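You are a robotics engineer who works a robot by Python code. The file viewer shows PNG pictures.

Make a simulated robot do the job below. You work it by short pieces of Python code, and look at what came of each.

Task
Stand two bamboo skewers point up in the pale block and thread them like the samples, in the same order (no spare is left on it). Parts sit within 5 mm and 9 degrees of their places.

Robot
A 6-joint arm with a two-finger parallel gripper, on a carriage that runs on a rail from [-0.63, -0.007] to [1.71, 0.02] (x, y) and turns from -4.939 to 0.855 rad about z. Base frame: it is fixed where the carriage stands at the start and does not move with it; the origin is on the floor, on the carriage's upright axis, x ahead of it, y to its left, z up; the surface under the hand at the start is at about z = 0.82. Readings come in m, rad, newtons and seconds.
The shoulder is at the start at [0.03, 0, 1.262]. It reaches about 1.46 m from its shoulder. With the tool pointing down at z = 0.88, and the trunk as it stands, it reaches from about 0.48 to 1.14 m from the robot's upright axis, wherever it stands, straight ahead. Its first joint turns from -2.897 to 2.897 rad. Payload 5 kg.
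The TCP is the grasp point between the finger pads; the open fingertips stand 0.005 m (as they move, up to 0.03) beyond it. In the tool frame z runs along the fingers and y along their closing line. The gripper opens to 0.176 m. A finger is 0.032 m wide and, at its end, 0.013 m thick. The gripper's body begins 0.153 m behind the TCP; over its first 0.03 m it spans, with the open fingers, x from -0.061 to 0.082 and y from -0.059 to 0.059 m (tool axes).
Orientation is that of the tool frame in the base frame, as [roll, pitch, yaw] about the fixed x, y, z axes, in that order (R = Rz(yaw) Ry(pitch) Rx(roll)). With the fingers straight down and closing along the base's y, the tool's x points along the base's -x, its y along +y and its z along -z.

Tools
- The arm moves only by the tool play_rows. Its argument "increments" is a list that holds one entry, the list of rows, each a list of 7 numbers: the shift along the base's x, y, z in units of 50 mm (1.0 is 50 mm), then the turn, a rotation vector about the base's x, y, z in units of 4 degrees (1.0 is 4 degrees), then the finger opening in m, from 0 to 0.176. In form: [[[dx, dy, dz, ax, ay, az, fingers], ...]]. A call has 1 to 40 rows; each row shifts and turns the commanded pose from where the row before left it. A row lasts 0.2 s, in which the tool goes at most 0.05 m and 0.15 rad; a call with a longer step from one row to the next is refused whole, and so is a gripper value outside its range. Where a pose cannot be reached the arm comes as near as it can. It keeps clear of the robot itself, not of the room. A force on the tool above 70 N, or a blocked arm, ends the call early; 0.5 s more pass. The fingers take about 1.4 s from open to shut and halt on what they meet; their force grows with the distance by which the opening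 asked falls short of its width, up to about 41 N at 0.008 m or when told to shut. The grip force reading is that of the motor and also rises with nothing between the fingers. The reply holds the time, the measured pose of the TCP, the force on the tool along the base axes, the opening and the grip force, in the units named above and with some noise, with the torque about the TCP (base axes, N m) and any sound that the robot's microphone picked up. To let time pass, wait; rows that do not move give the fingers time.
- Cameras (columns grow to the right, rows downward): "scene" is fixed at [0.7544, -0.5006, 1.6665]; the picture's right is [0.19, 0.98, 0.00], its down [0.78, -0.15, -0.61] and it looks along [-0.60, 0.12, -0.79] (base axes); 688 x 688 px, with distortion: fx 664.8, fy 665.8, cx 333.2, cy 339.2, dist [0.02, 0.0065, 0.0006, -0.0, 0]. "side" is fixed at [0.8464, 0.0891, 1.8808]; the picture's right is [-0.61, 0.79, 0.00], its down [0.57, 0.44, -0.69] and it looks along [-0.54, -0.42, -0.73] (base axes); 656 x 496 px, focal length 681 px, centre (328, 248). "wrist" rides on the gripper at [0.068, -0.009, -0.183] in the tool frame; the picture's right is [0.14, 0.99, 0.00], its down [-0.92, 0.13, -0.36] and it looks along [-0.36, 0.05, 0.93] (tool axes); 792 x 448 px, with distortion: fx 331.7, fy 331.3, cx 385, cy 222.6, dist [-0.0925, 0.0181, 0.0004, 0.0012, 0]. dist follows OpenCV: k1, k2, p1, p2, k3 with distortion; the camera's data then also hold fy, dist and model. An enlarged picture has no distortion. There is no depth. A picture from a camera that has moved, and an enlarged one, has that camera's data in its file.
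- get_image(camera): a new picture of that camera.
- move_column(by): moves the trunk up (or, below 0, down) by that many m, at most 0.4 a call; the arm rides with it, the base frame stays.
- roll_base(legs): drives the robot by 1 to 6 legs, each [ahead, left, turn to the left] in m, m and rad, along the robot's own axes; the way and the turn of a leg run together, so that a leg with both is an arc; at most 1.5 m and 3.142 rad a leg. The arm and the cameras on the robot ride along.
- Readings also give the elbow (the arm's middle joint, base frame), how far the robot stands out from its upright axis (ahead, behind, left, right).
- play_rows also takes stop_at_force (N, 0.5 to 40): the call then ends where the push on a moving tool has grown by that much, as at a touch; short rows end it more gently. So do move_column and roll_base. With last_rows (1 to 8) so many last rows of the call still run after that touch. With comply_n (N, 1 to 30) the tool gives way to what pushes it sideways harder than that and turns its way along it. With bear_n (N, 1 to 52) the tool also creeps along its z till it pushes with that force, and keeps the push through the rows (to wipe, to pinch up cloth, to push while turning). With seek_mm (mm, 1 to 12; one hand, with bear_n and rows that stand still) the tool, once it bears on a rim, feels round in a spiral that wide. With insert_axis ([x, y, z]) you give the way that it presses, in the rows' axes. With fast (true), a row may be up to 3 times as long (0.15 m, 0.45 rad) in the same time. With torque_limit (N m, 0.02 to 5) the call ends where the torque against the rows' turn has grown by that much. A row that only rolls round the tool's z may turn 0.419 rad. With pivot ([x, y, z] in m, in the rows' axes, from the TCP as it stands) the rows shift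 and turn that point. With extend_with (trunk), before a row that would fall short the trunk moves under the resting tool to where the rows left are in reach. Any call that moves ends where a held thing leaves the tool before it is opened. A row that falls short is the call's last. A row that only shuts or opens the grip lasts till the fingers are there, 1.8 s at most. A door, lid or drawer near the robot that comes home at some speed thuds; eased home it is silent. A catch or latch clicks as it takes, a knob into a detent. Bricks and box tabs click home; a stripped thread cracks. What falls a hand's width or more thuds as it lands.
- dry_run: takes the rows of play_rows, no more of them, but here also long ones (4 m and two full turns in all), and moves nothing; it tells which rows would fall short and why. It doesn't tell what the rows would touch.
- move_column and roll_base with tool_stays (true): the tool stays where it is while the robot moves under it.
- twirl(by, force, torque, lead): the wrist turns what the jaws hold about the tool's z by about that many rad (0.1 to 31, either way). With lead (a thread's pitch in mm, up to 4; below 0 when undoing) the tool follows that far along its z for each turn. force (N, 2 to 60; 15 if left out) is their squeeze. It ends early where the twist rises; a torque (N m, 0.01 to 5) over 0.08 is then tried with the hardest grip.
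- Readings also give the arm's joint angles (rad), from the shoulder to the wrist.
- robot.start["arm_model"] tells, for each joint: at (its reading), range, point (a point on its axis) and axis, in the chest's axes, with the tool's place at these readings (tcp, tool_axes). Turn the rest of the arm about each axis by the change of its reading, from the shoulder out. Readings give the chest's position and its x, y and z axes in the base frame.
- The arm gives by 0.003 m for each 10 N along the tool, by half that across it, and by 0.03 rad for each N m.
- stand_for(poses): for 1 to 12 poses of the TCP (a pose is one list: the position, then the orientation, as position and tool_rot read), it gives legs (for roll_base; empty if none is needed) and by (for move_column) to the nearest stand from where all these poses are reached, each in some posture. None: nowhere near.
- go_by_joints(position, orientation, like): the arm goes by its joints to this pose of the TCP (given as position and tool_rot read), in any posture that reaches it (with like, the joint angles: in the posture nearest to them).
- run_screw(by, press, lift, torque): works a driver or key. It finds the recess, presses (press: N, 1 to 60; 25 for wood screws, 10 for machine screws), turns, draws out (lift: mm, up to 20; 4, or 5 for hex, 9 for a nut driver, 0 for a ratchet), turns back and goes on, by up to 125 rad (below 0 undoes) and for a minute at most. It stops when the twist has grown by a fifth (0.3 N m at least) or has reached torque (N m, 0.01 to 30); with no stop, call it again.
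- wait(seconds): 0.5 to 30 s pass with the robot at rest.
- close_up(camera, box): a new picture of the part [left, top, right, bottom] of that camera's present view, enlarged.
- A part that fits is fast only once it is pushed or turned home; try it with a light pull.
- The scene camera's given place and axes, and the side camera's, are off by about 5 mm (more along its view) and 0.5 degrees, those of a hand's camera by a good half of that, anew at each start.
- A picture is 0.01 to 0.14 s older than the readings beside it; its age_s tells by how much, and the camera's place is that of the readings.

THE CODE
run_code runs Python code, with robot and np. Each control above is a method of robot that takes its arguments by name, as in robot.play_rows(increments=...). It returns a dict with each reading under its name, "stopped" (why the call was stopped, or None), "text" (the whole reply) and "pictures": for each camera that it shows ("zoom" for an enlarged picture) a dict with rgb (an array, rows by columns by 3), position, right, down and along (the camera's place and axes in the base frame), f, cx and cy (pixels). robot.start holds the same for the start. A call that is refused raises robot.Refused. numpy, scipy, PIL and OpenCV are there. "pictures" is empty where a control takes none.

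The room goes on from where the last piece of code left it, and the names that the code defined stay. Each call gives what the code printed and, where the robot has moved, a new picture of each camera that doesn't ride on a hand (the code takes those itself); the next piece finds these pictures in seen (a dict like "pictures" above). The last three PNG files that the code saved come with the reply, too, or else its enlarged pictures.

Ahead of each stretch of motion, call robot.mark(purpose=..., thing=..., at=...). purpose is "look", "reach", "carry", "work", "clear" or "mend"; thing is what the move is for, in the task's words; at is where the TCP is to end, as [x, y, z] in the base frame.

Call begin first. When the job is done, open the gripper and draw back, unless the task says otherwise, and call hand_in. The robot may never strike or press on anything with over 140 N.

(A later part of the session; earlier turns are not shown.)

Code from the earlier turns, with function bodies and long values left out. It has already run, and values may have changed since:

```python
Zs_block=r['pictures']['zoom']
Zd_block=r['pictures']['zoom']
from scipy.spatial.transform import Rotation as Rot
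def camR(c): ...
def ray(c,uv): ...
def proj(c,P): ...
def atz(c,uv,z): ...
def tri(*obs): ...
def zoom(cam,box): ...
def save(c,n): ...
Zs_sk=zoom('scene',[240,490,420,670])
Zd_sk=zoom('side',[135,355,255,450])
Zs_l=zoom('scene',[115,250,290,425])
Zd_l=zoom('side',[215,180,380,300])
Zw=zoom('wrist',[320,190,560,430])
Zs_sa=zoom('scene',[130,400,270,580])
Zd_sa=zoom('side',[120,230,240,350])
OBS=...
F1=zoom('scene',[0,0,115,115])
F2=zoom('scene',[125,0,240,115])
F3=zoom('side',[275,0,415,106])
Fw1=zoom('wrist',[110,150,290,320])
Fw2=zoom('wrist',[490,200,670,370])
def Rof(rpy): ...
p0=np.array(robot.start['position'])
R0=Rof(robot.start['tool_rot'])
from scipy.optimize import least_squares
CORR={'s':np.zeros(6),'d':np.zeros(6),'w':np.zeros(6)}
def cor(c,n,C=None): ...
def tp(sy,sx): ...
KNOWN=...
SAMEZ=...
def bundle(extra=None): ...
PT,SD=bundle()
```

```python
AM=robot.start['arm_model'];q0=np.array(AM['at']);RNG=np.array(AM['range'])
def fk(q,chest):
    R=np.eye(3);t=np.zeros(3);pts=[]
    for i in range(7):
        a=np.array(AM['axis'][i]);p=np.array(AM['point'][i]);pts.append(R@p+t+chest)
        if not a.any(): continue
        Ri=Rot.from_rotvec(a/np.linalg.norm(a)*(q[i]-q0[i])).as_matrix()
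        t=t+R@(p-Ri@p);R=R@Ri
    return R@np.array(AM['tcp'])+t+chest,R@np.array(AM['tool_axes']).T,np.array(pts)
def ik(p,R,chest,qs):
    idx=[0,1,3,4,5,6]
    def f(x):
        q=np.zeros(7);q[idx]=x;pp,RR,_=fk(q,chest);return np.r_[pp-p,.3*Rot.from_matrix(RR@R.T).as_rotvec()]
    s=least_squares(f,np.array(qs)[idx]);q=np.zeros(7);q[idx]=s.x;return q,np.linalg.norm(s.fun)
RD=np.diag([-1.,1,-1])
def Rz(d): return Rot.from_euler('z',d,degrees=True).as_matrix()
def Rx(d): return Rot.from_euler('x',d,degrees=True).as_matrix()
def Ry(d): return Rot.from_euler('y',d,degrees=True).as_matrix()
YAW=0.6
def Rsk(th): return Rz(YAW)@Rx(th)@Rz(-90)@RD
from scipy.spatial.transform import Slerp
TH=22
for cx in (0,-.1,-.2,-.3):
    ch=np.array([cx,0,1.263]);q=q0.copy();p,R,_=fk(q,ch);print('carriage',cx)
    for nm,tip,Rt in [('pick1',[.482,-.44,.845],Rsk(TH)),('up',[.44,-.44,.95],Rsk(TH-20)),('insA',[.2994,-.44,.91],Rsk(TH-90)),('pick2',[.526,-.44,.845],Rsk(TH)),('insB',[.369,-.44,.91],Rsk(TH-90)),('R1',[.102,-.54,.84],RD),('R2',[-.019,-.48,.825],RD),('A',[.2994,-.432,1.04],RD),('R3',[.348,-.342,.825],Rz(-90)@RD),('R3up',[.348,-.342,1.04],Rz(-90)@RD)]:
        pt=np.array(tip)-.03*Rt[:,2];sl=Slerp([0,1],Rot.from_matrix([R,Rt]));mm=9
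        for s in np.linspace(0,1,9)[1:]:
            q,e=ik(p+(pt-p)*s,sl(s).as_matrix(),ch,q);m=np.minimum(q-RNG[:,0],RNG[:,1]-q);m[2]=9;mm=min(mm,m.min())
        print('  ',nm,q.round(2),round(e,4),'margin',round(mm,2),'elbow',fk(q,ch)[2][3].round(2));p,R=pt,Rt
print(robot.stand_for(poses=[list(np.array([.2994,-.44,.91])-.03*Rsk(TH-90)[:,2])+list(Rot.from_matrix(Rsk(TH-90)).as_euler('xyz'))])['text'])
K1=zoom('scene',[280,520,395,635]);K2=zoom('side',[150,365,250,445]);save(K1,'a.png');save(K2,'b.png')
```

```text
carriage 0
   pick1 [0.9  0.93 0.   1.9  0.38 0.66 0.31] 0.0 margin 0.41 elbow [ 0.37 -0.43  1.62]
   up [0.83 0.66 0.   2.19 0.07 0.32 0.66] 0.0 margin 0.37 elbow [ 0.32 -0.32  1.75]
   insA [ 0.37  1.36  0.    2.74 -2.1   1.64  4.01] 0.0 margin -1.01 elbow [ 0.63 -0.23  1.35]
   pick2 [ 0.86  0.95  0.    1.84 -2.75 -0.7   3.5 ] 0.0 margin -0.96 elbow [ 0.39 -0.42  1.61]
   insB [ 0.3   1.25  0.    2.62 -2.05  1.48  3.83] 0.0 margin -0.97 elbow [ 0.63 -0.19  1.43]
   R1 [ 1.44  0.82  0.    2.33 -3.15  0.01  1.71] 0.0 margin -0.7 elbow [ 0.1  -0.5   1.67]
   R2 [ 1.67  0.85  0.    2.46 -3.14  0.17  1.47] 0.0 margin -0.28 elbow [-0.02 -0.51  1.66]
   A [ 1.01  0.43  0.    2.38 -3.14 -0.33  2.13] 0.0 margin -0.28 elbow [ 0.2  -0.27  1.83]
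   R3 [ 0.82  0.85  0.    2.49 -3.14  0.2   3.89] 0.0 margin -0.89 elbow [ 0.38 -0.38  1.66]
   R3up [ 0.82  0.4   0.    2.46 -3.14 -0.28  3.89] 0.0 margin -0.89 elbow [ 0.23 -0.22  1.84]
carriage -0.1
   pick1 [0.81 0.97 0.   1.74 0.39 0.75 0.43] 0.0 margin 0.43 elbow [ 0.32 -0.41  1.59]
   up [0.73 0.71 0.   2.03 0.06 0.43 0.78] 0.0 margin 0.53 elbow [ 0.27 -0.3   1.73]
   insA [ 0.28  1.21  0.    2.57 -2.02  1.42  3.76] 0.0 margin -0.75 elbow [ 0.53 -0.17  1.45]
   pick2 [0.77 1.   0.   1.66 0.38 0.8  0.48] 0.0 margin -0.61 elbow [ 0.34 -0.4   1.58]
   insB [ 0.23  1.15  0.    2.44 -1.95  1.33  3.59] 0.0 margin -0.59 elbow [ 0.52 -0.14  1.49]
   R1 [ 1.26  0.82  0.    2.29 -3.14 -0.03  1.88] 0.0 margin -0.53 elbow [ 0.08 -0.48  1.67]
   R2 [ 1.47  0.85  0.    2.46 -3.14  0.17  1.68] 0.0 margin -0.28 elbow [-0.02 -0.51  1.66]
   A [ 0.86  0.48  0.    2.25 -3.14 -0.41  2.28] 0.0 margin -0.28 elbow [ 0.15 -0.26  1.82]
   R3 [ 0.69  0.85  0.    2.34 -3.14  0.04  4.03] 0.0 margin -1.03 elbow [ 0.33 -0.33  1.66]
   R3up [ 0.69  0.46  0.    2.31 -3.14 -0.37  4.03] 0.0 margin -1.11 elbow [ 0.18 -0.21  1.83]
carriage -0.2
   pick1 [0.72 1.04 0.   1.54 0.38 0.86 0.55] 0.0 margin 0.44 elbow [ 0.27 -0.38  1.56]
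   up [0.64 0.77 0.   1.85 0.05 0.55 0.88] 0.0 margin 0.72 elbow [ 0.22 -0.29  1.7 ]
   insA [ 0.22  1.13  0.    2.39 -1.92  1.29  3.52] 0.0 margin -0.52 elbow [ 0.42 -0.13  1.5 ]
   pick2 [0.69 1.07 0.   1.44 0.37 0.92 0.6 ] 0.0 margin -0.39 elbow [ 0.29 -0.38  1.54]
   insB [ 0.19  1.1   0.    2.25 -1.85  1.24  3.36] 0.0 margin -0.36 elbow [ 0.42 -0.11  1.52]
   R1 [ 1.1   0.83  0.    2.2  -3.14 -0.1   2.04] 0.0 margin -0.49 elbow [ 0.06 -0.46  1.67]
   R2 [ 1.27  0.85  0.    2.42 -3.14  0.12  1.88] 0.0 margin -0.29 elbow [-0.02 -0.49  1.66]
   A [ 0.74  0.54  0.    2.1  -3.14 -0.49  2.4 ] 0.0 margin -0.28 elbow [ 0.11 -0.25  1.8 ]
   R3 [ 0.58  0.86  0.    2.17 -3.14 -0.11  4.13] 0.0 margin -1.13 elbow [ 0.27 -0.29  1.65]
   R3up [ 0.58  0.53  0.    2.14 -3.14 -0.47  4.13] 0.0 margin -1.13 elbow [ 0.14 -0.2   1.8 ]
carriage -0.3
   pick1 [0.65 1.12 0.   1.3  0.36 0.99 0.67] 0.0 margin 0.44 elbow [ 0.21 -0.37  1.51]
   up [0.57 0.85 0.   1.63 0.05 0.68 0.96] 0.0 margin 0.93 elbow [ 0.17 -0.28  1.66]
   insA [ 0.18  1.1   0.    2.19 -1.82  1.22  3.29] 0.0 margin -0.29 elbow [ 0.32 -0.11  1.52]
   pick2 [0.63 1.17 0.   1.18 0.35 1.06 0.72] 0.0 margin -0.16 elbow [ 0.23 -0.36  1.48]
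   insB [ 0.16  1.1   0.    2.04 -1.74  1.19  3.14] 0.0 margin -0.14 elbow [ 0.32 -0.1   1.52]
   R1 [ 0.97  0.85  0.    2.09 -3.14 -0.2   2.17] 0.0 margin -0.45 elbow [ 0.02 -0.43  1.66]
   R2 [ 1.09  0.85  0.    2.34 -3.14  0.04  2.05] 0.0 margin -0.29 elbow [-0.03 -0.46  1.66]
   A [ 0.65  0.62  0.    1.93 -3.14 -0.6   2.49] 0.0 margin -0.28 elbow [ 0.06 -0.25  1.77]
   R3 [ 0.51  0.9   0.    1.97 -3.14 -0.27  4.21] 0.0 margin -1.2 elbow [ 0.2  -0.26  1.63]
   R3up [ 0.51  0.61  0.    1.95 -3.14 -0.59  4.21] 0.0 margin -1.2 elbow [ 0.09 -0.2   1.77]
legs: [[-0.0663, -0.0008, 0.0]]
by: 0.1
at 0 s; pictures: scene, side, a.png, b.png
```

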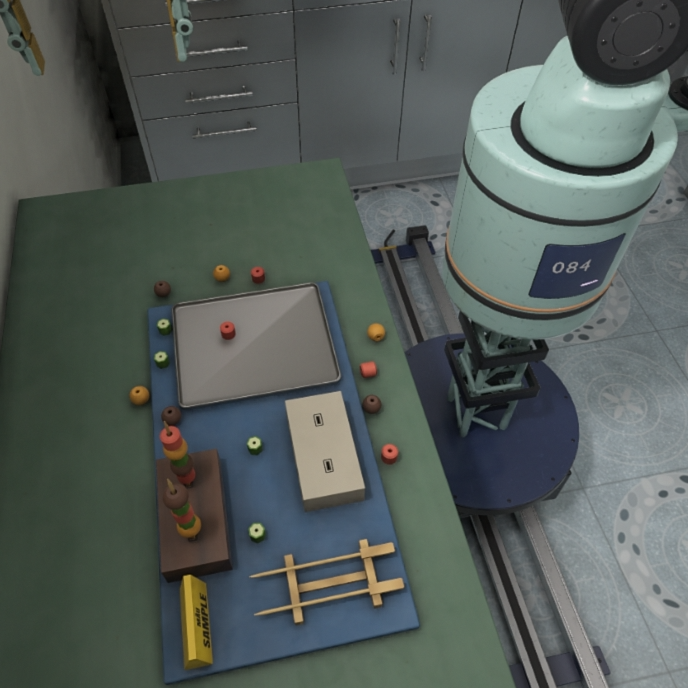

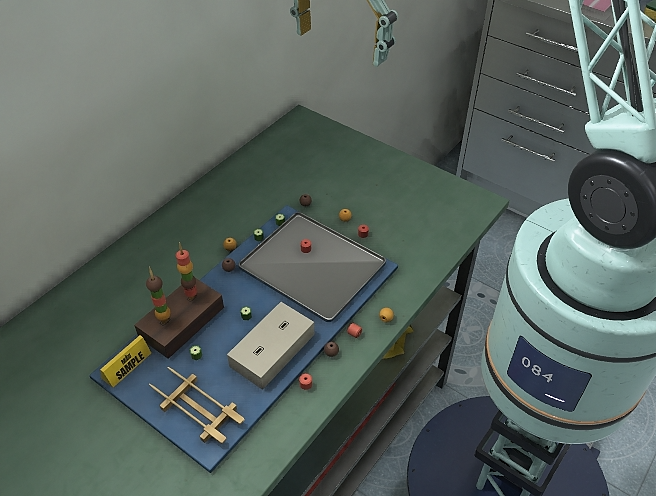

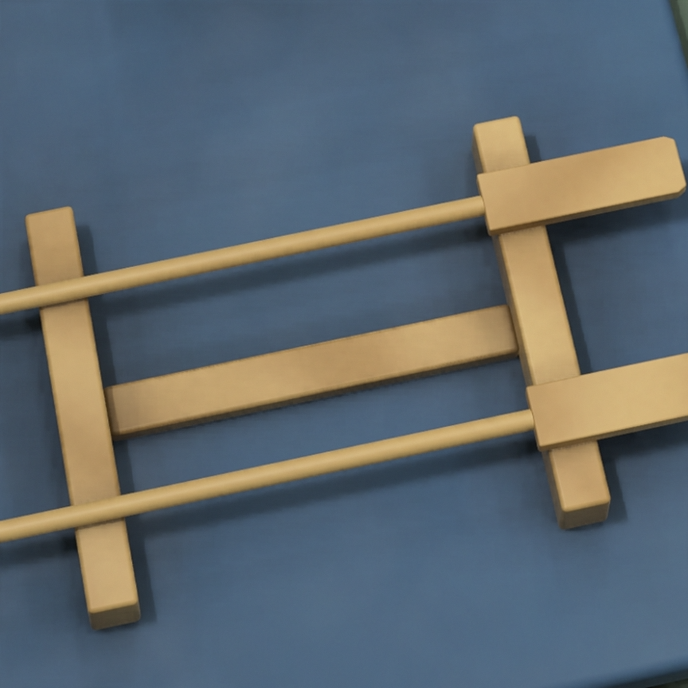

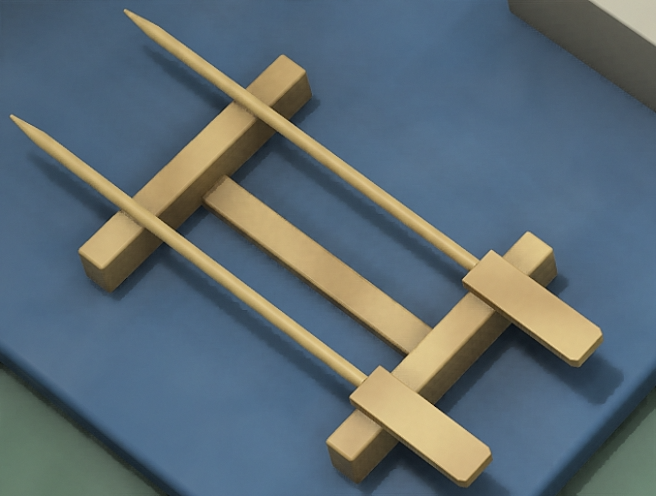

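```python
def Rsk(th): return Rz(YAW)@Rx(th)@Rz(90)@RD
TH=10
for cx,dz in ((-.2,0),(-.3,0),(-.4,0),(-.2,-.2),(-.25,-.15),(-.3,-.15),(-.25,-.2)):
    ch=np.array([cx,0,1.263+dz]);q=q0.copy();p,R,_=fk(q,ch);print('carriage',cx,dz)
    for nm,tip,Rt in [('pick1',[.482,-.44,.845],Rsk(TH)),('up',[.44,-.44,.95],Rsk(TH-20)),('insA',[.2994,-.44,.91],Rsk(TH-90)),('pick2',[.526,-.44,.845],Rsk(TH)),('insB',[.369,-.44,.91],Rsk(TH-90)),('R3',[.348,-.342,.825],Rz(90)@RD),('A',[.2994,-.432,1.04],RD),('Alow',[.2994,-.432,.89],RD),('R1',[.102,-.54,.84],RD),('R2',[-.019,-.48,.825],RD),('G2',[.134,-.644,.835],Rz(-90)@RD)]:
        pt=np.array(tip)-.03*Rt[:,2];sl=Slerp([0,1],Rot.from_matrix([R,Rt]));mm=9;m6=9
        for s in np.linspace(0,1,9)[1:]:
            q,e=ik(p+(pt-p)*s,sl(s).as_matrix(),ch,q);m=np.minimum(q-RNG[:,0],RNG[:,1]-q);m[2]=9;mm=min(mm,m.min());m6=min(m6,q[5])
        print('  ',nm,q.round(2),'margin',round(mm,2),'q6min',round(m6,2));p,R=pt,Rt
def T2(a,b): return tri((cor(a[0],'s'),a[1]),(cor(b[0],'d'),b[1]))
print('rail',T2((K1,(90,612)),(K2,(79,250))),T2((K1,(138,605)),(K2,(103,268))),T2((K1,(560,512)),(K2,(327,441))),T2((K1,(609,503)),(K2,(353,461))))
print('bar',T2((K1,(114,433)),(K2,(204,198))))
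cs=cor(K1,'s');print('shaft dia',np.linalg.norm(atz(cs,(300,231),.848)-atz(cs,(304,254),.848))*.95)
```

```text
carriage -0.2 0
   pick1 [ 0.66  0.97  0.    1.68  0.24  0.62 -2.44] margin 0.37 q6min 0.44
   up [ 0.55  0.74  0.    1.95 -0.4   0.38 -1.77] margin 0.61 q6min 0.38
   insA [ 0.18  1.26  0.    2.32 -1.81  1.49  0.43] margin 0.23 q6min 0.34
   pick2 [ 0.63  1.    0.    1.58  0.22  0.68 -2.39] margin 0.25 q6min 0.3
   insB [ 0.15  1.23  0.    2.19 -1.78  1.45  0.28] margin 0.37 q6min 0.32
   R3 [ 0.58  0.86  0.    2.17 -3.14 -0.11  0.99] margin -0.28 q6min -0.11
   A [ 0.74  0.54  0.    2.1  -3.14 -0.49  2.4 ] margin -0.28 q6min -0.49
   Alow [ 0.74  0.77  0.    2.14 -3.14 -0.24  2.4 ] margin -0.28 q6min -0.46
   R1 [ 1.1   0.83  0.    2.2  -3.14 -0.1   2.04] margin -0.28 q6min -0.21
   R2 [ 1.27  0.85  0.    2.42 -3.14  0.12  1.88] margin -0.29 q6min -0.08
   G2 [ 1.13  0.89  0.    1.96 -3.14 -0.29  3.58] margin -0.58 q6min -0.29
carriage -0.3 0
   pick1 [ 0.59  1.05  0.    1.45  0.21  0.76 -2.33] margin 0.39 q6min 0.47
   up [ 0.49  0.82  0.    1.74 -0.31  0.52 -1.81] margin 0.71 q6min 0.52
   insA [ 0.14  1.22  0.    2.13 -1.76  1.43  0.21] margin 0.42 q6min 0.45
   pick2 [ 0.56  1.09  0.    1.33  0.2   0.83 -2.29] margin 0.45 q6min 0.43
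   insB [ 0.13  1.22  0.    1.99 -1.72  1.41  0.06] margin 0.58 q6min 0.46
   R3 [ 0.51  0.9   0.    1.97 -0.    0.27 -2.08] margin 0.48 q6min 0.22
   A [ 0.65  0.62  0.    1.93 -0.    0.6  -0.65] margin 0.59 q6min 0.3
   Alow [ 0.65  0.81  0.    1.96 -0.    0.37 -0.65] margin 0.61 q6min 0.37
   R1 [ 0.97  0.85  0.    2.09 -0.    0.2  -0.97] margin 0.48 q6min 0.2
   R2 [ 1.09  0.85  0.    2.34  0.   -0.04 -1.09] margin 0.23 q6min -0.04
   G2 [ 1.01  0.92  0.    1.84 -0.    0.38  0.56] margin 0.29 q6min 0.01
carriage -0.4 0
   pick1 [ 0.53  1.15  0.    1.16  0.19  0.93 -2.23] margin 0.41 q6min 0.5
   up [ 0.44  0.91  0.    1.49 -0.25  0.68 -1.83] margin 0.8 q6min 0.68
   insA [ 0.12  1.22  0.    1.92 -1.7   1.4  -0.  ] margin 0.61 q6min 0.58
   pick2 [ 0.51  1.21  0.    1.    0.18  1.02 -2.19] margin 0.67 q6min 0.55
   insB [ 0.11  1.24  0.    1.76 -1.67  1.38 -0.14] margin 0.63 q6min 0.59
   R3 [ 0.44  0.96  0.    1.75 -0.    0.43 -2.02] margin 0.7 q6min 0.37
   A [ 0.57  0.7   0.    1.72 -0.    0.71 -0.57] margin 0.8 q6min 0.46
   Alow [ 0.57  0.88  0.    1.76 -0.    0.51 -0.57] margin 0.81 q6min 0.51
   R1 [ 0.85  0.89  0.    1.95 -0.    0.31 -0.85] margin 0.62 q6min 0.31
   R2 [ 0.94  0.86  0.    2.22 -0.    0.06 -0.94] margin 0.34 q6min 0.06
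   G2 [ 0.91  0.97  0.    1.69 -0.    0.48  0.66] margin 0.4 q6min 0.12
carriage -0.2 -0.2
   pick1 [ 0.66  0.74  0.    1.65  0.18  0.87 -2.36] margin 0.42 q6min 0.63
   up [ 0.55  0.5   0.    1.86 -0.23  0.7  -1.97] margin 0.68 q6min 0.7
   insA [ 0.18  0.88  0.    2.48 -1.79  1.44  0.21] margin 0.09 q6min 0.56
   pick2 [ 0.63  0.78  0.    1.55  0.18  0.92 -2.32] margin 0.14 q6min 0.5
   insB [ 0.15  0.87  0.    2.33 -1.75  1.41  0.06] margin 0.23 q6min 0.52
   R3 [ 0.58  0.55  0.    2.15 -0.    0.44 -2.15] margin 0.22 q6min 0.36
   A [ 0.74  0.32  0.    1.94 -0.    0.88 -0.74] margin 0.43 q6min 0.5
   Alow [ 0.74  0.48  0.    2.07 -0.    0.59 -0.74] margin 0.49 q6min 0.59
   R1 [ 1.1   0.51  0.    2.18 -0.    0.45 -1.1 ] margin 0.39 q6min 0.45
   R2 [ 1.27  0.46  0.    2.4  -0.    0.29 -1.27] margin 0.17 q6min 0.29
   G2 [ 1.13  0.62  0.    1.93 -0.    0.59  0.44] margin 0.22 q6min 0.32
carriage -0.25 -0.15
   pick1 [ 0.62  0.83  0.    1.56  0.19  0.86 -2.33] margin 0.41 q6min 0.59
   up [ 0.52  0.61  0.    1.79 -0.24  0.67 -1.92] margin 0.71 q6min 0.67
   insA [ 0.16  0.97  0.    2.35 -1.77  1.43  0.18] margin 0.22 q6min 0.55
   pick2 [ 0.59  0.88  0.    1.45  0.18  0.92 -2.29] margin 0.26 q6min 0.5
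   insB [ 0.14  0.97  0.    2.21 -1.73  1.4   0.03] margin 0.36 q6min 0.52
   R3 [ 0.54  0.66  0.    2.07 -0.    0.42 -2.11] margin 0.33 q6min 0.34
   A [ 0.69  0.41  0.    1.91 -0.    0.82 -0.69] margin 0.51 q6min 0.46
   Alow [ 0.69  0.58  0.    2.02 -0.    0.54 -0.69] margin 0.55 q6min 0.54
   R1 [ 1.03  0.61  0.    2.14 -0.    0.39 -1.03] margin 0.42 q6min 0.39
   R2 [ 1.17  0.56  0.    2.38 -0.    0.2  -1.17] margin 0.18 q6min 0.2
   G2 [ 1.07  0.7   0.    1.9  -0.    0.54  0.5 ] margin 0.24 q6min 0.24
carriage -0.3 -0.15
   pick1 [ 0.59  0.88  0.    1.44  0.18  0.93 -2.29] margin 0.42 q6min 0.6
   up [ 0.49  0.66  0.    1.68 -0.23  0.74 -1.91] margin 0.75 q6min 0.74
   insA [ 0.14  0.97  0.    2.25 -1.74  1.41  0.07] margin 0.32 q6min 0.6
   pick2 [ 0.56  0.93  0.    1.32  0.18  0.99 -2.25] margin 0.36 q6min 0.55
   insB [ 0.13  0.98  0.    2.1  -1.7   1.39 -0.07] margin 0.47 q6min 0.59
   R3 [ 0.51  0.69  0.    1.97 -0.    0.48 -2.08] margin 0.44 q6min 0.41
   A [ 0.65  0.46  0.    1.82 -0.    0.86 -0.65] margin 0.6 q6min 0.52
   Alow [ 0.65  0.62  0.    1.93 -0.    0.6  -0.65] margin 0.64 q6min 0.6
   R1 [ 0.97  0.63  0.    2.08 -0.    0.43 -0.97] margin 0.48 q6min 0.43
   R2 [ 1.09  0.57  0.    2.34 -0.    0.23 -1.09] margin 0.23 q6min 0.23
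   G2 [ 1.01  0.73  0.    1.84 -0.    0.58  0.56] margin 0.29 q6min 0.28
carriage -0.25 -0.2
   pick1 [ 0.62  0.78  0.    1.54  0.18  0.93 -2.32] margin 0.43 q6min 0.63
   up [ 0.52  0.56  0.    1.75 -0.22  0.76 -1.95] margin 0.72 q6min 0.76
   insA [ 0.16  0.87  0.    2.37 -1.76  1.41  0.11] margin 0.19 q6min 0.61
   pick2 [ 0.59  0.83  0.    1.43  0.17  0.98 -2.28] margin 0.25 q6min 0.55
   insB [ 0.14  0.88  0.    2.23 -1.72  1.39 -0.03] margin 0.34 q6min 0.58
   R3 [ 0.54  0.59  0.    2.05 -0.    0.5  -2.11] margin 0.32 q6min 0.42
   A [ 0.69  0.37  0.    1.86 -0.    0.92 -0.69] margin 0.53 q6min 0.55
   Alow [ 0.69  0.52  0.    1.99 -0.    0.63 -0.69] margin 0.58 q6min 0.63
   R1 [ 1.03  0.54  0.    2.12 -0.    0.48 -1.03] margin 0.44 q6min 0.48
   R2 [ 1.17  0.47  0.    2.36 -0.    0.31 -1.17] margin 0.2 q6min 0.31
   G2 [ 1.07  0.64  0.    1.88 -0.    0.62  0.5 ] margin 0.26 q6min 0.35
rail (array([ 0.5442, -0.504 ,  0.8458]), [0.23, 0.23]) (array([ 0.5443, -0.4946,  0.8458]), [0.56, 0.56]) (array([ 0.5428, -0.4099,  0.8446]), [0.26, 0.26]) (array([ 0.543 , -0.4   ,  0.8451]), [0.38, 0.38])
bar (array([ 0.5086, -0.494 ,  0.8361]), [0.25, 0.25])
shaft dia 0.004554746397751143
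at 0 s; pictures: none, as the robot has not moved
```

```python
ST={'p':p0.copy(),'R':RD.copy(),'g':0.176,'r':robot.start}
def show(r):
    R=Rof(r['tool_rot'])
    print('t',r['clock'],'pos',r['position'],'err mm',((np.array(r['position'])-ST['p'])*1e3).round(1),'rot err deg',np.degrees(Rot.from_matrix(R@ST['R'].T).as_rotvec()).round(2),'F',r['contact_force'],'T',r['ft_torque'],'w',r['gripper_width'],'gf',r['grip_force'],'stopped',r['stopped'],[l for l in r['text'].split('\n') if 'sound' in l.lower() or 'heard' in l.lower()])
def mkrows(P,Rs,G):
    rows=[];p=ST['p'];R=ST['R']
    for pp,RR,g in zip(P,Rs,G):
        rows.append([float(x) for x in np.r_[(pp-p)/.05,np.degrees(Rot.from_matrix(RR@R.T).as_rotvec())/4,g]]);p,R=pp,RR
    return rows
def curve(pts,blend):
    pts=[np.array(p,float) for p in pts];out=[pts[0]]
    for i in range(1,len(pts)-1):
        a,b,c=pts[i-1:i+2];bl=blend[i-1] if hasattr(blend,'__len__') else blend
        l1=np.linalg.norm(b-a);l2=np.linalg.norm(c-b)
        r1=min(bl,l1*(.9 if i==1 else .5));r2=min(bl,l2*(.9 if i==len(pts)-2 else .5))
        s=b+(a-b)/l1*r1;e=b+(c-b)/l2*r2
        out+=[(1-t)**2*s+2*t*(1-t)*b+t*t*e for t in np.linspace(0,1,20)]
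    out.append(pts[-1]);out=np.array(out);L=np.r_[0,np.cumsum(np.linalg.norm(np.diff(out,axis=0),axis=1)+1e-9)]
    return out,L
def plan(vias,R=None,g=None,step=.04,rstep=.12,blend=.04,rwin=(0,1),gwin=(0,1),nmin=2):
    R=ST['R'] if R is None else R;g=ST['g'] if g is None else g
    C,L=curve([ST['p']]+list(vias),blend);rv=Rot.from_matrix(R@ST['R'].T).as_rotvec()
    for n in range(nmin,200):
        k=np.arange(n)+.5;ra=min(3.,n/2);v=np.minimum(1,np.minimum(k,n-k)/ra);s=np.cumsum(v)/v.sum()
        P=np.stack([np.interp(s*L[-1],L,C[:,i]) for i in range(3)],1)
        u=np.clip((s-rwin[0])/(rwin[1]-rwin[0]),0,1)
        if rwin!=(0,1): u=.5*u+.5*(3*u*u-2*u**3)
        if np.max(np.diff(np.r_[0,s]))*L[-1]<=step and np.max(np.diff(np.r_[0,u]))*np.linalg.norm(rv)<=rstep: break
    Rs=[Rot.from_rotvec(rv*x).as_matrix()@ST['R'] for x in u]
    if abs(g-ST['g'])<.04: G=[g if x>=gwin[0] else ST['g'] for x in s]
    else: G=list(ST['g']+(g-ST['g'])*np.clip((s-gwin[0])/(gwin[1]-gwin[0]),0,1))
    return list(P),Rs,G
def run(pl,hold=0,**kw):
    P,Rs,G=pl;P=P+[P[-1]]*hold;Rs=Rs+[Rs[-1]]*hold;G=list(G)+[G[-1]]*hold
    for i in range(0,len(P),40):
        r=robot.play_rows(increments=[mkrows(P[i:i+40],Rs[i:i+40],G[i:i+40])],**kw)
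        j=min(i+40,len(P))-1;ST.update(p=np.array(P[j]),R=Rs[j],g=G[j],r=r);show(r)
        if r['stopped']:
            ST['p']=np.array(r['position']);break
    return r
def dry(pl): return robot.dry_run(increments=[mkrows(*pl)])['text']
Rp=Rsk(TH)
hov=np.array([.4822,-.438,.8483])-Rp[:,2]*(.03+.035)
robot.mark(purpose='reach',thing='first bamboo skewer',at=[float(x) for x in hov])
r=robot.roll_base(legs=[[-.3,-.0035,0]],tool_stays=True);show(r)
if not r['stopped']:
    r=robot.move_column(by=-.15,tool_stays=True);show(r);print(r['text'])
ST['p']=np.array(r['position'])
pl=plan([hov-Rp[:,2]*.16+np.array([0,.02,0]),hov],R=Rp,g=.02,blend=.12,rwin=(0,.85),gwin=(0,.6));print(len(pl[0]),dry(pl))
print(np.array(pl[0]))
```

```text
t 6.4 pos [-0.1394, -0.6339, 1.1695] err mm [-4.5  0.2 -0.5] rot err deg [-0.02  0.11 -0.38] F [0.6, -0.7, -0.4] T [-0.01, 0.11, 0.01] w 0.1756 gf 0.1 stopped None []
t 9.3 pos [-0.1393, -0.6331, 1.1685] err mm [-4.4  1.  -1.5] rot err deg [-0.02  0.   -0.38] F [0.0, -0.2, 0.4] T [-0.01, -0.01, 0.03] w 0.176 gf 0.1 stopped None []
clock: 9.3
position: [-0.1393, -0.6331, 1.1685]
tool_rot: [3.142, 0.0, 3.135]
contact_force: [0.0, -0.2, 0.4]
ft_torque: [-0.01, -0.01, 0.03]
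gripper_width: 0.176
grip_force: 0.1
joint angles: [1.36, 0.284, 0.0, 1.868, 0.0, 0.99, -1.36]
elbow: [-0.2249, -0.2252, 1.725]
trunk travel left (down, up): [-0.079, 0.271]
robot x, y, heading: [-0.3011, -0.0014, -0.009]
stands out: [2.242, 0.562, 0.303, 0.75]
chest position: [-0.2997, -0.0033, 1.1127]
chest axes: [[1.0, -0.0066, 0.0], [0.0066, 1.0, 0.0], [0.0, 0.0, 1.0]]
23 every row is in reach
[[-0.1332 -0.6314  1.1675]
 [-0.1147 -0.6261  1.1646]
 [-0.084  -0.6175  1.1597]
 [-0.0472 -0.607   1.1539]
 [-0.0104 -0.5966  1.1481]
 [ 0.0265 -0.5862  1.1422]
 [ 0.0633 -0.5758  1.1364]
 [ 0.1001 -0.5653  1.1305]
 [ 0.137  -0.5549  1.1247]
 [ 0.1738 -0.5445  1.1188]
 [ 0.2107 -0.534   1.113 ]
 [ 0.2475 -0.5236  1.1072]
 [ 0.2843 -0.5132  1.1013]
 [ 0.3212 -0.5028  1.0955]
 [ 0.358  -0.4923  1.0896]
 [ 0.3945 -0.4819  1.082 ]
 [ 0.4285 -0.4718  1.0668]
 [ 0.4562 -0.4629  1.0416]
 [ 0.4739 -0.4564  1.008 ]
 [ 0.4815 -0.4524  0.9703]
 [ 0.4824 -0.4506  0.9381]
 [ 0.4823 -0.4496  0.9188]
 [ 0.4823 -0.4493  0.9123]]
at 9 s; pictures: scene, side
```

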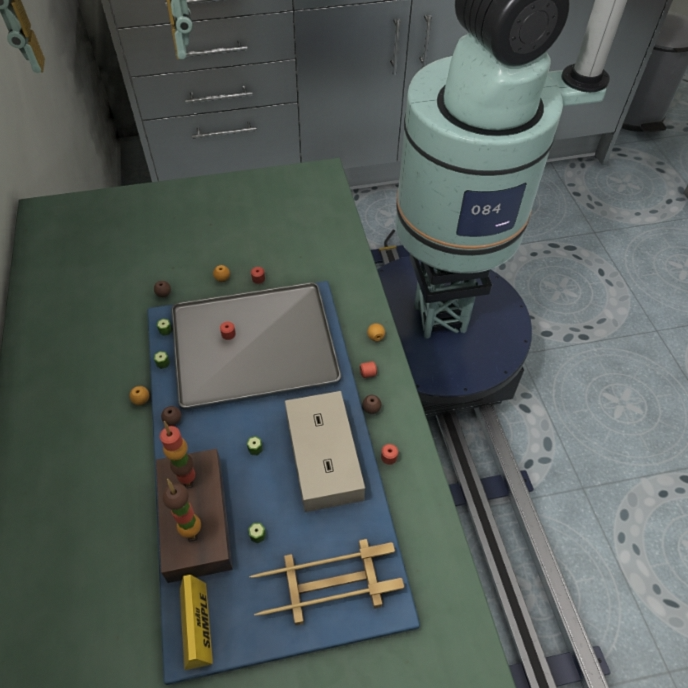

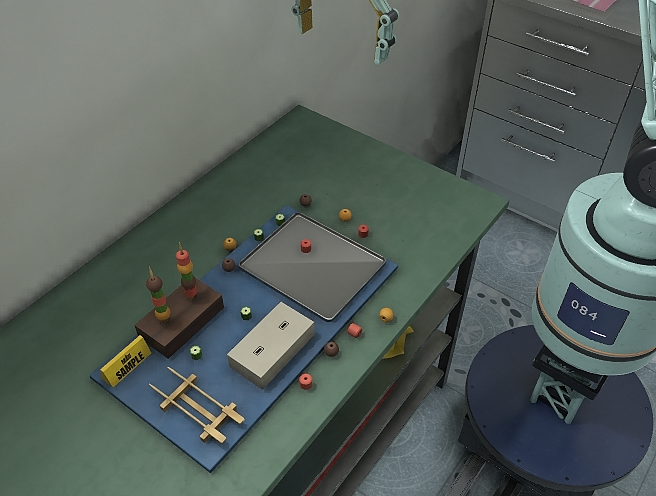

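```python
ST['R']=Rz(-.38)@RD
pl=plan([hov-Rp[:,2]*.16+np.array([0,.02,0]),hov],R=Rp,g=.02,blend=.12,rwin=(0,.85),gwin=(0,.6))
r=run(pl)
LOG=[]
def wz(P,half,cam='wrist'):
    n={'wrist':'w','scene':'s','side':'d'}[cam]
    c=robot.get_image(camera=cam)['pictures'][cam] if cam=='wrist' else robot.start['pictures'][cam]
    H,W=c['rgb'].shape[:2];u,v=proj(cor(c,n),P);hw=half*W/H
    u=np.clip(u,hw,W-hw);v=np.clip(v,half,H-half)
    return zoom(cam,[u-hw,v-half,u+hw,v+half])
rr=robot.get_image(camera='wrist');print(rr['text']);W1=rr['pictures']['wrist'];save(W1,'a.png')
tipP=ST['p']+.025*Rp[:,2]
H1s=wz(tipP,58,'scene');H1d=wz(tipP,42,'side');save(H1s,'b.png');save(H1d,'c.png')
```

```text
t 14.4 pos [0.4835, -0.4506, 0.913] err mm [ 1.2 -1.3  0.7] rot err deg [ 0.03 -0.2   0.04] F [0.6, -0.4, -0.4] T [0.0, 0.02, -0.03] w 0.0201 gf 0.0 stopped None []
taken
at 14 s; pictures: scene, side, a.png, b.png, c.png
```

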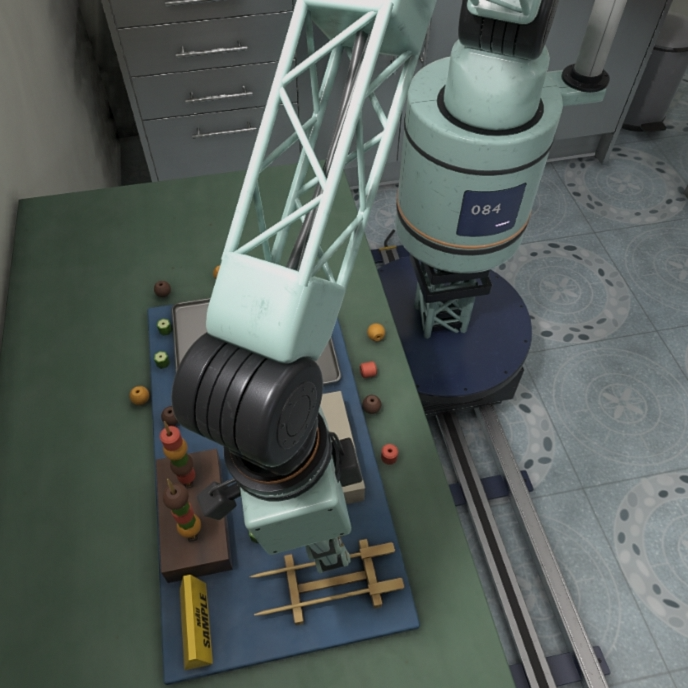

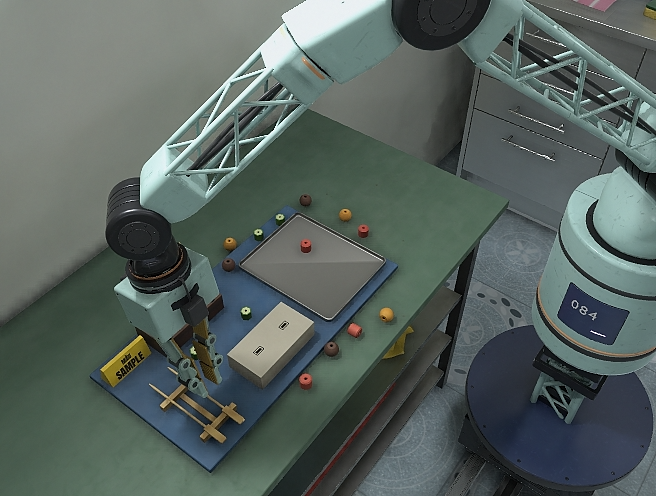

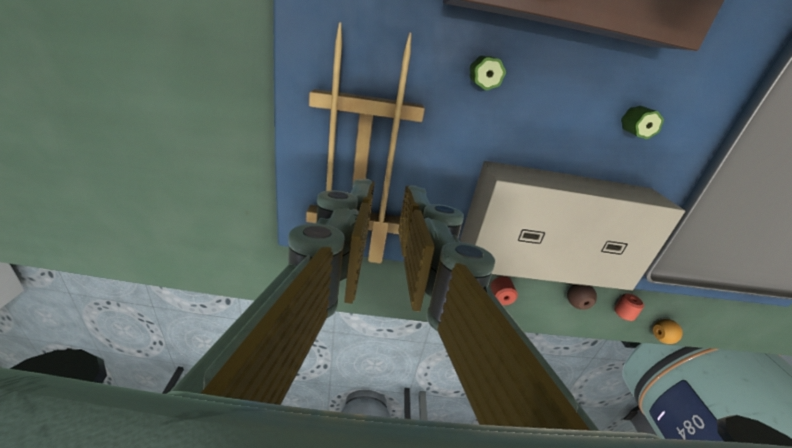

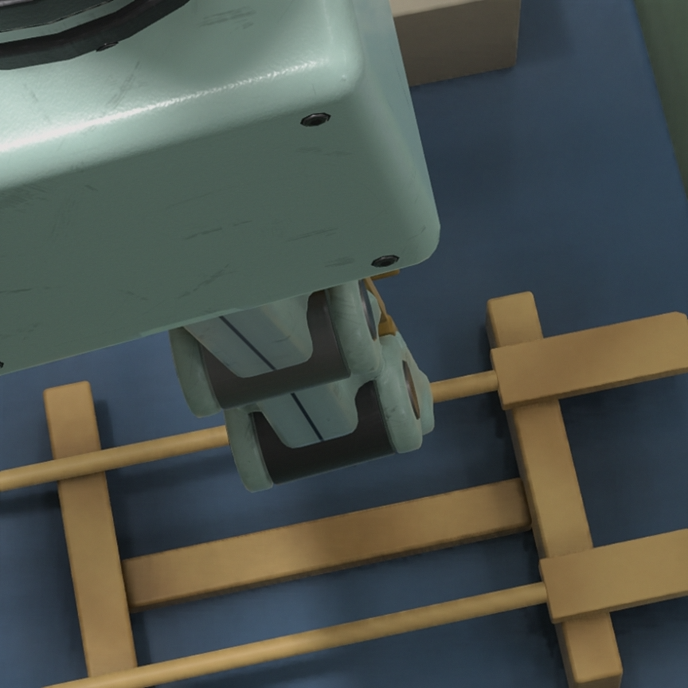

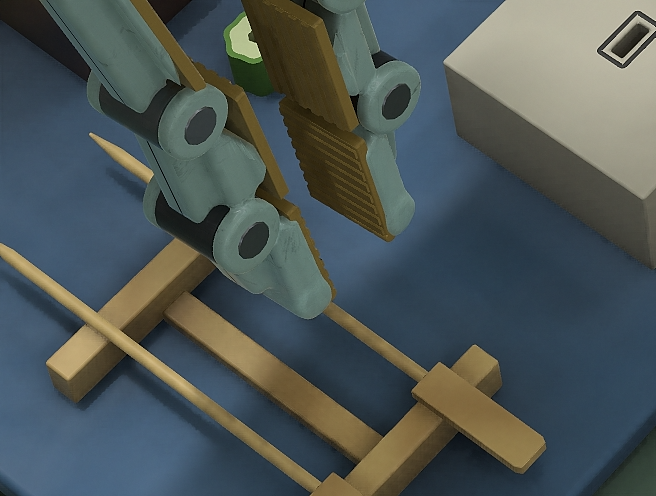

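```python
Wa=zoom('wrist',[300,165,480,275]);Wb=zoom('wrist',[470,170,700,315]);Wc=zoom('wrist',[310,10,520,130])
save(Wa,'a.png');save(Wb,'b.png');save(Wc,'c.png')
# nominal camera-in-tool transform
Wst=robot.start['pictures']['wrist']
for c,r in((Wst,robot.start),(W1,ST['r']),(Wa,ST['r']),(Wb,ST['r'])):
    R=Rof(r['tool_rot']);print(c['position'],R.T@(c['position']-np.array(r['position'])),(R.T@camR(c)).T.ravel())
for k in ['slotA','slotB','c1','c4','B3','R3']: print(k,proj(cor(Wb,'w'),PT[k]))
for k in ['tip1','tip2','G4']: print(k,proj(cor(Wc,'w'),PT[k]))
for k in ['p1a','p1b','p1e']: print(k,proj(cor(Wa,'w'),PT[k]))
```

```text
[-0.2031 -0.6429  1.3516] [ 0.068  -0.0085 -0.1817] [ 0.1379  0.9905  0.0005 -0.9238  0.1288 -0.3607 -0.3572  0.0492  0.9326]
[ 0.4931 -0.5505  1.0811] [ 0.0692 -0.0091 -0.1829] [ 0.1395  0.9902 -0.0012 -0.9231  0.1296 -0.3621 -0.3584  0.0516  0.9322]
[ 0.4931 -0.5505  1.0811] [ 0.0692 -0.0091 -0.1829] [ 0.1395  0.9902 -0.0012 -0.9231  0.1296 -0.3621 -0.3584  0.0516  0.9322]
[ 0.4931 -0.5505  1.0811] [ 0.0692 -0.0091 -0.1829] [ 0.1395  0.9902 -0.0012 -0.9231  0.1296 -0.3621 -0.3584  0.0516  0.9322]
slotA [476.728  238.9295]
slotB [220.9407 205.1673]
c1 [712.2099 129.3408]
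c4 [121.6721  45.899 ]
B3 [390.7507 399.8119]
R3 [146.8947 381.3113]
tip1 [388.4743  99.6017]
tip2 [138.5749  59.0292]
G4 [670.173  244.2564]
p1a [399.8531 240.2445]
p1b [342.8597 236.3931]
p1e [342.2507 401.4138]
at 14 s; pictures: a.png, b.png, c.png
```

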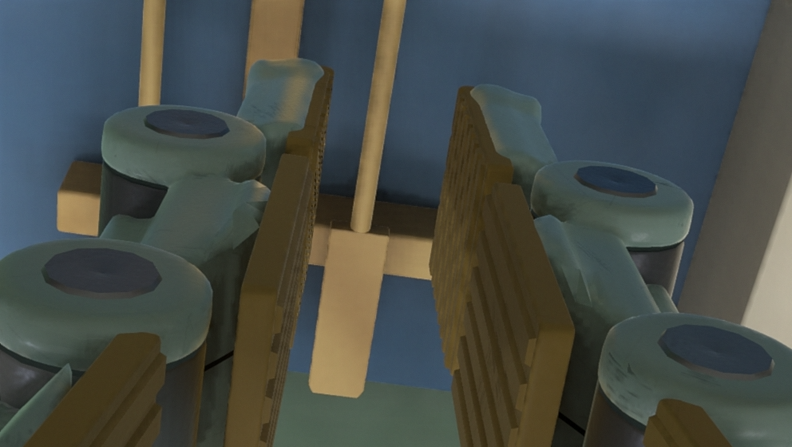

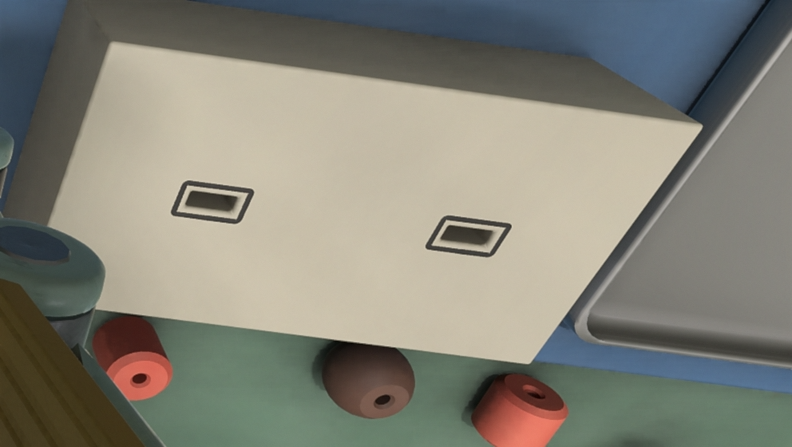

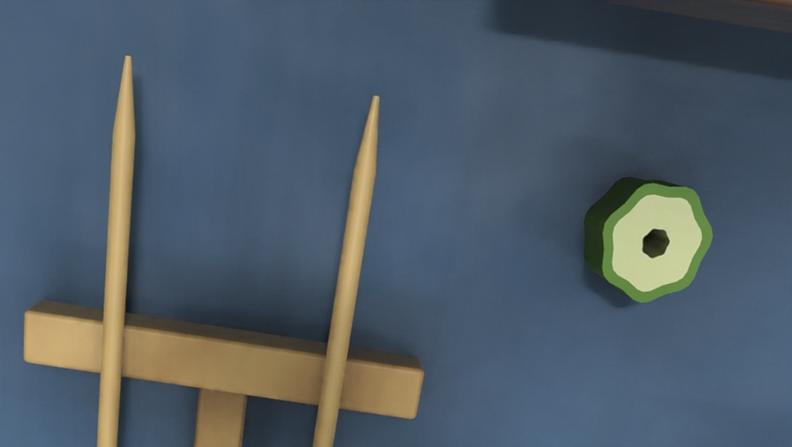

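```python
for k,c,uv in [('slotA',Wb,(468.5,236)),('slotB',Wb,(212.5,202)),('c1',Wb,(703,126)),('c4',Wb,(110,41)),('c2',Wb,(530,363)),('B3',Wb,(383.5,400)),('R3',Wb,(140,379.5)),('tip1',Wc,(376,96)),('tip2',Wc,(128,56)),('G4',Wc,(655.5,243)),('p1a',Wa,(389,235)),('p1b',Wa,(331,229)),('p1e',Wa,(334,395)),('G3',W1,(649,125))]:
    OBS[k].append(('w',c,uv))
CT=[]
def addCT(c,r):
    R=Rof(r['tool_rot']);CT.append((R.T@(c['position']-np.array(r['position'])),R.T@camR(c)))
addCT(Wst,robot.start);addCT(W1,ST['r'])
def toolpose(c):
    t=np.mean([a for a,b in CT]+[np.array([.068,-.009,-.183])]*3,0);Rc=Rot.from_matrix([b for a,b in CT]).mean().as_matrix()
    R=Rot.from_matrix(camR(c)).as_matrix()@Rc.T;return c['position']-R@t,R
p0,R0=toolpose(Wst);print(p0,Rot.from_matrix(R0@RD.T).as_rotvec())
KNOWN=[('s',F1,(259,448),tp(-1,-1)),('s',F1,(269,368),tp(-1,1)),('s',F2,(316,365),tp(1,-1)),
('d',F3,(123,166),tp(-1,-1)),('d',F3,(170,136),tp(-1,1)),('d',F3,(458,303),tp(1,-1)),
('w',Fw1,(515,196),tp(-1,-1)),('w',Fw1,(512,69),tp(-1,1)),('w',Fw2,(229,152),tp(1,-1)),('w',Fw2,(264,38),tp(1,1))]
OBS['f1']=[('d',H1d,(309,196)),('w',Wa,(459,88))]
OBS['f2']=[('d',H1d,(387,242)),('w',Wa,(430,272))]
pT,RT=toolpose(W1)
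def ex1(P,C):
    a=RT.T@(P['f1']-pT);b=RT.T@(P['f2']-pT)
    return [(a[1]-.01)/.0003,(b[1]-.01)/.0003,(a[0]+b[0])/.001,(a[2]-b[2])/.0005]
PT,SD=bundle(ex1)
for k in PT: print(k,PT[k],SD[k])
for k in('f1','f2'): print(RT.T@(PT[k]-pT))
def atplane(c,uv,p,n):
    o,d=ray(c,uv);return o+d*((p-o)@n)/(d@n)
print(RT.T@(atplane(cor(Wa,'w'),(334,70),PT['f1'],RT[:,2])-pT))
print(pT,pT-ST['p'],np.degrees(Rot.from_matrix(RT@ST['R'].T).as_rotvec()))
```

```text
[-0.1348 -0.6339  1.1689] [ 0.0006 -0.0003 -0.0004]
cost 35.52766456547369 246 114 {'s': array([ 0.003 ,  0.0039,  0.0021, -0.0061, -0.0022, -0.0002]), 'd': array([-0.001 , -0.0027,  0.0016, -0.0088,  0.0024, -0.0013]), 'w': array([-0.002 , -0.0013,  0.0027,  0.0021,  0.0009,  0.0019])}
slotA [ 0.3007 -0.4319  0.8697] [0.0003 0.0003 0.0006]
slotB [ 0.3708 -0.4312  0.8698] [0.0003 0.0003 0.0006]
c1 [ 0.2614 -0.4718  0.8695] [0.0004 0.0003 0.0006]
c2 [ 0.2607 -0.3926  0.8695] [0.0004 0.0003 0.0006]
c3 [ 0.41   -0.391   0.8694] [0.0003 0.0004 0.0006]
c4 [ 0.411  -0.4705  0.8693] [0.0003 0.0003 0.0006]
B3 [ 0.2662 -0.3472  0.8399] [0.0004 0.0003 0.0006]
R3 [ 0.3496 -0.3412  0.8392] [0.0003 0.0003 0.0007]
B1 [-0.0182 -0.6394  0.8401] [0.0005 0.0005 0.0006]
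O1 [-0.0348 -0.5396  0.8399] [0.0005 0.0004 0.0006]
R2 [-0.0186 -0.4792  0.8393] [0.0005 0.0004 0.0007]
R1 [ 0.1031 -0.54    0.8554] [0.0005 0.0004 0.0007]
G1 [ 0.0717 -0.6375  0.8474] [0.0005 0.0004 0.0006]
G2 [ 0.1347 -0.6438  0.8474] [0.0005 0.0004 0.0006]
O2 [ 0.1861 -0.6803  0.8401] [0.0004 0.0004 0.0006]
B2 [ 0.2373 -0.6339  0.8514] [0.0004 0.0004 0.0007]
G3 [ 0.3067 -0.523   0.8475] [0.0004 0.0003 0.0006]
G4 [ 0.4298 -0.5346  0.8476] [0.0003 0.0003 0.0006]
tipSA [ 0.3577 -0.6113  1.0222] [0.0006 0.0005 0.0009]
tipSB [ 0.4274 -0.6108  1.0221] [0.0005 0.0005 0.0009]
topSA [ 0.3577 -0.6118  0.9938] [0.0007 0.0005 0.0011]
topSB [ 0.4277 -0.6109  0.9896] [0.0006 0.0005 0.0011]
tip1 [ 0.4852 -0.5498  0.8459] [0.0003 0.0003 0.0007]
tip2 [ 0.5291 -0.5494  0.8458] [0.0003 0.0003 0.0007]
p1a [ 0.4775 -0.4118  0.8469] [0.0003 0.0003 0.0007]
p1b [ 0.4892 -0.4118  0.8481] [0.0003 0.0004 0.0007]
p2a [ 0.5218 -0.4111  0.8477] [0.0004 0.0004 0.001 ]
p2b [ 0.5331 -0.4108  0.849 ] [0.0004 0.0004 0.001 ]
p1e [ 0.4833 -0.37    0.8476] [0.0003 0.0004 0.0007]
p2e [ 0.5273 -0.3695  0.8481] [0.0004 0.0004 0.001 ]
f1 [ 0.4736 -0.4621  0.8824] [0.0002 0.0003 0.0006]
f2 [ 0.4731 -0.4305  0.8882] [0.0002 0.0003 0.0006]
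[0.0157 0.0101 0.0284]
[-0.0164  0.0102  0.0282]
[ 0.0158 -0.01    0.0284]
[ 0.4834 -0.4515  0.9131] [ 0.0011 -0.0022  0.0008] [ 0.0667 -0.1554  0.0958]
at 14 s; pictures: none, as the robot has not moved
```

```python
def sync(rot=True):
    c=robot.get_image(camera='wrist')['pictures']['wrist'];addCT(c,ST['r']);p,R=toolpose(c)
    print('sync mm',((p-ST['p'])*1e3).round(2),'deg',np.degrees(Rot.from_matrix(R@ST['R'].T).as_rotvec()).round(2))
    ST['p']=p
    if rot: ST['R']=R
    return c
ST['p'],ST['R']=pT,RT
def skpt(i,y):
    a=PT['tip%d'%i];b=PT['p%de'%i];P=a+(b-a)*(y-a[1])/(b[1]-a[1]);P[2]=.8458;return P
g1=skpt(1,-.438)-Rp[:,2]*(.0284-.007);print(g1)
robot.mark(purpose='reach',thing='first bamboo skewer',at=[float(x) for x in g1])
r=run(plan([g1],R=Rp,step=.015))
if not r['stopped'] and abs(r['contact_force'][2])<3:
    r=run(([ST['p']],[ST['R']],[0.0]))
Wg=sync()
Wa2=zoom('wrist',[300,165,480,275]);save(Wg,'a.png');save(Wa2,'b.png');H2d=wz(skpt(1,-.438),42,'side');save(H2d,'c.png')
```

```text
[ 0.4841 -0.4417  0.8669]
t 15.9 pos [0.4825, -0.4423, 0.8669] err mm [-1.6 -0.6  0. ] rot err deg [ 0.03 -0.2   0.04] F [-0.4, -0.1, -0.6] T [0.01, 0.03, 0.01] w 0.0201 gf 0.1 stopped None []
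t 16.7 pos [0.4824, -0.4422, 0.8671] err mm [-1.7 -0.5  0.2] rot err deg [0.14 0.26 0.01] F [-0.1, 0.3, -0.5] T [-0.03, -0.02, 0.0] w 0.0034 gf 35.4 stopped None []
sync mm [-1.71  0.77  0.71] deg [0.13 0.32 0.01]
at 17 s; pictures: scene, side, a.png, b.png, c.png
```

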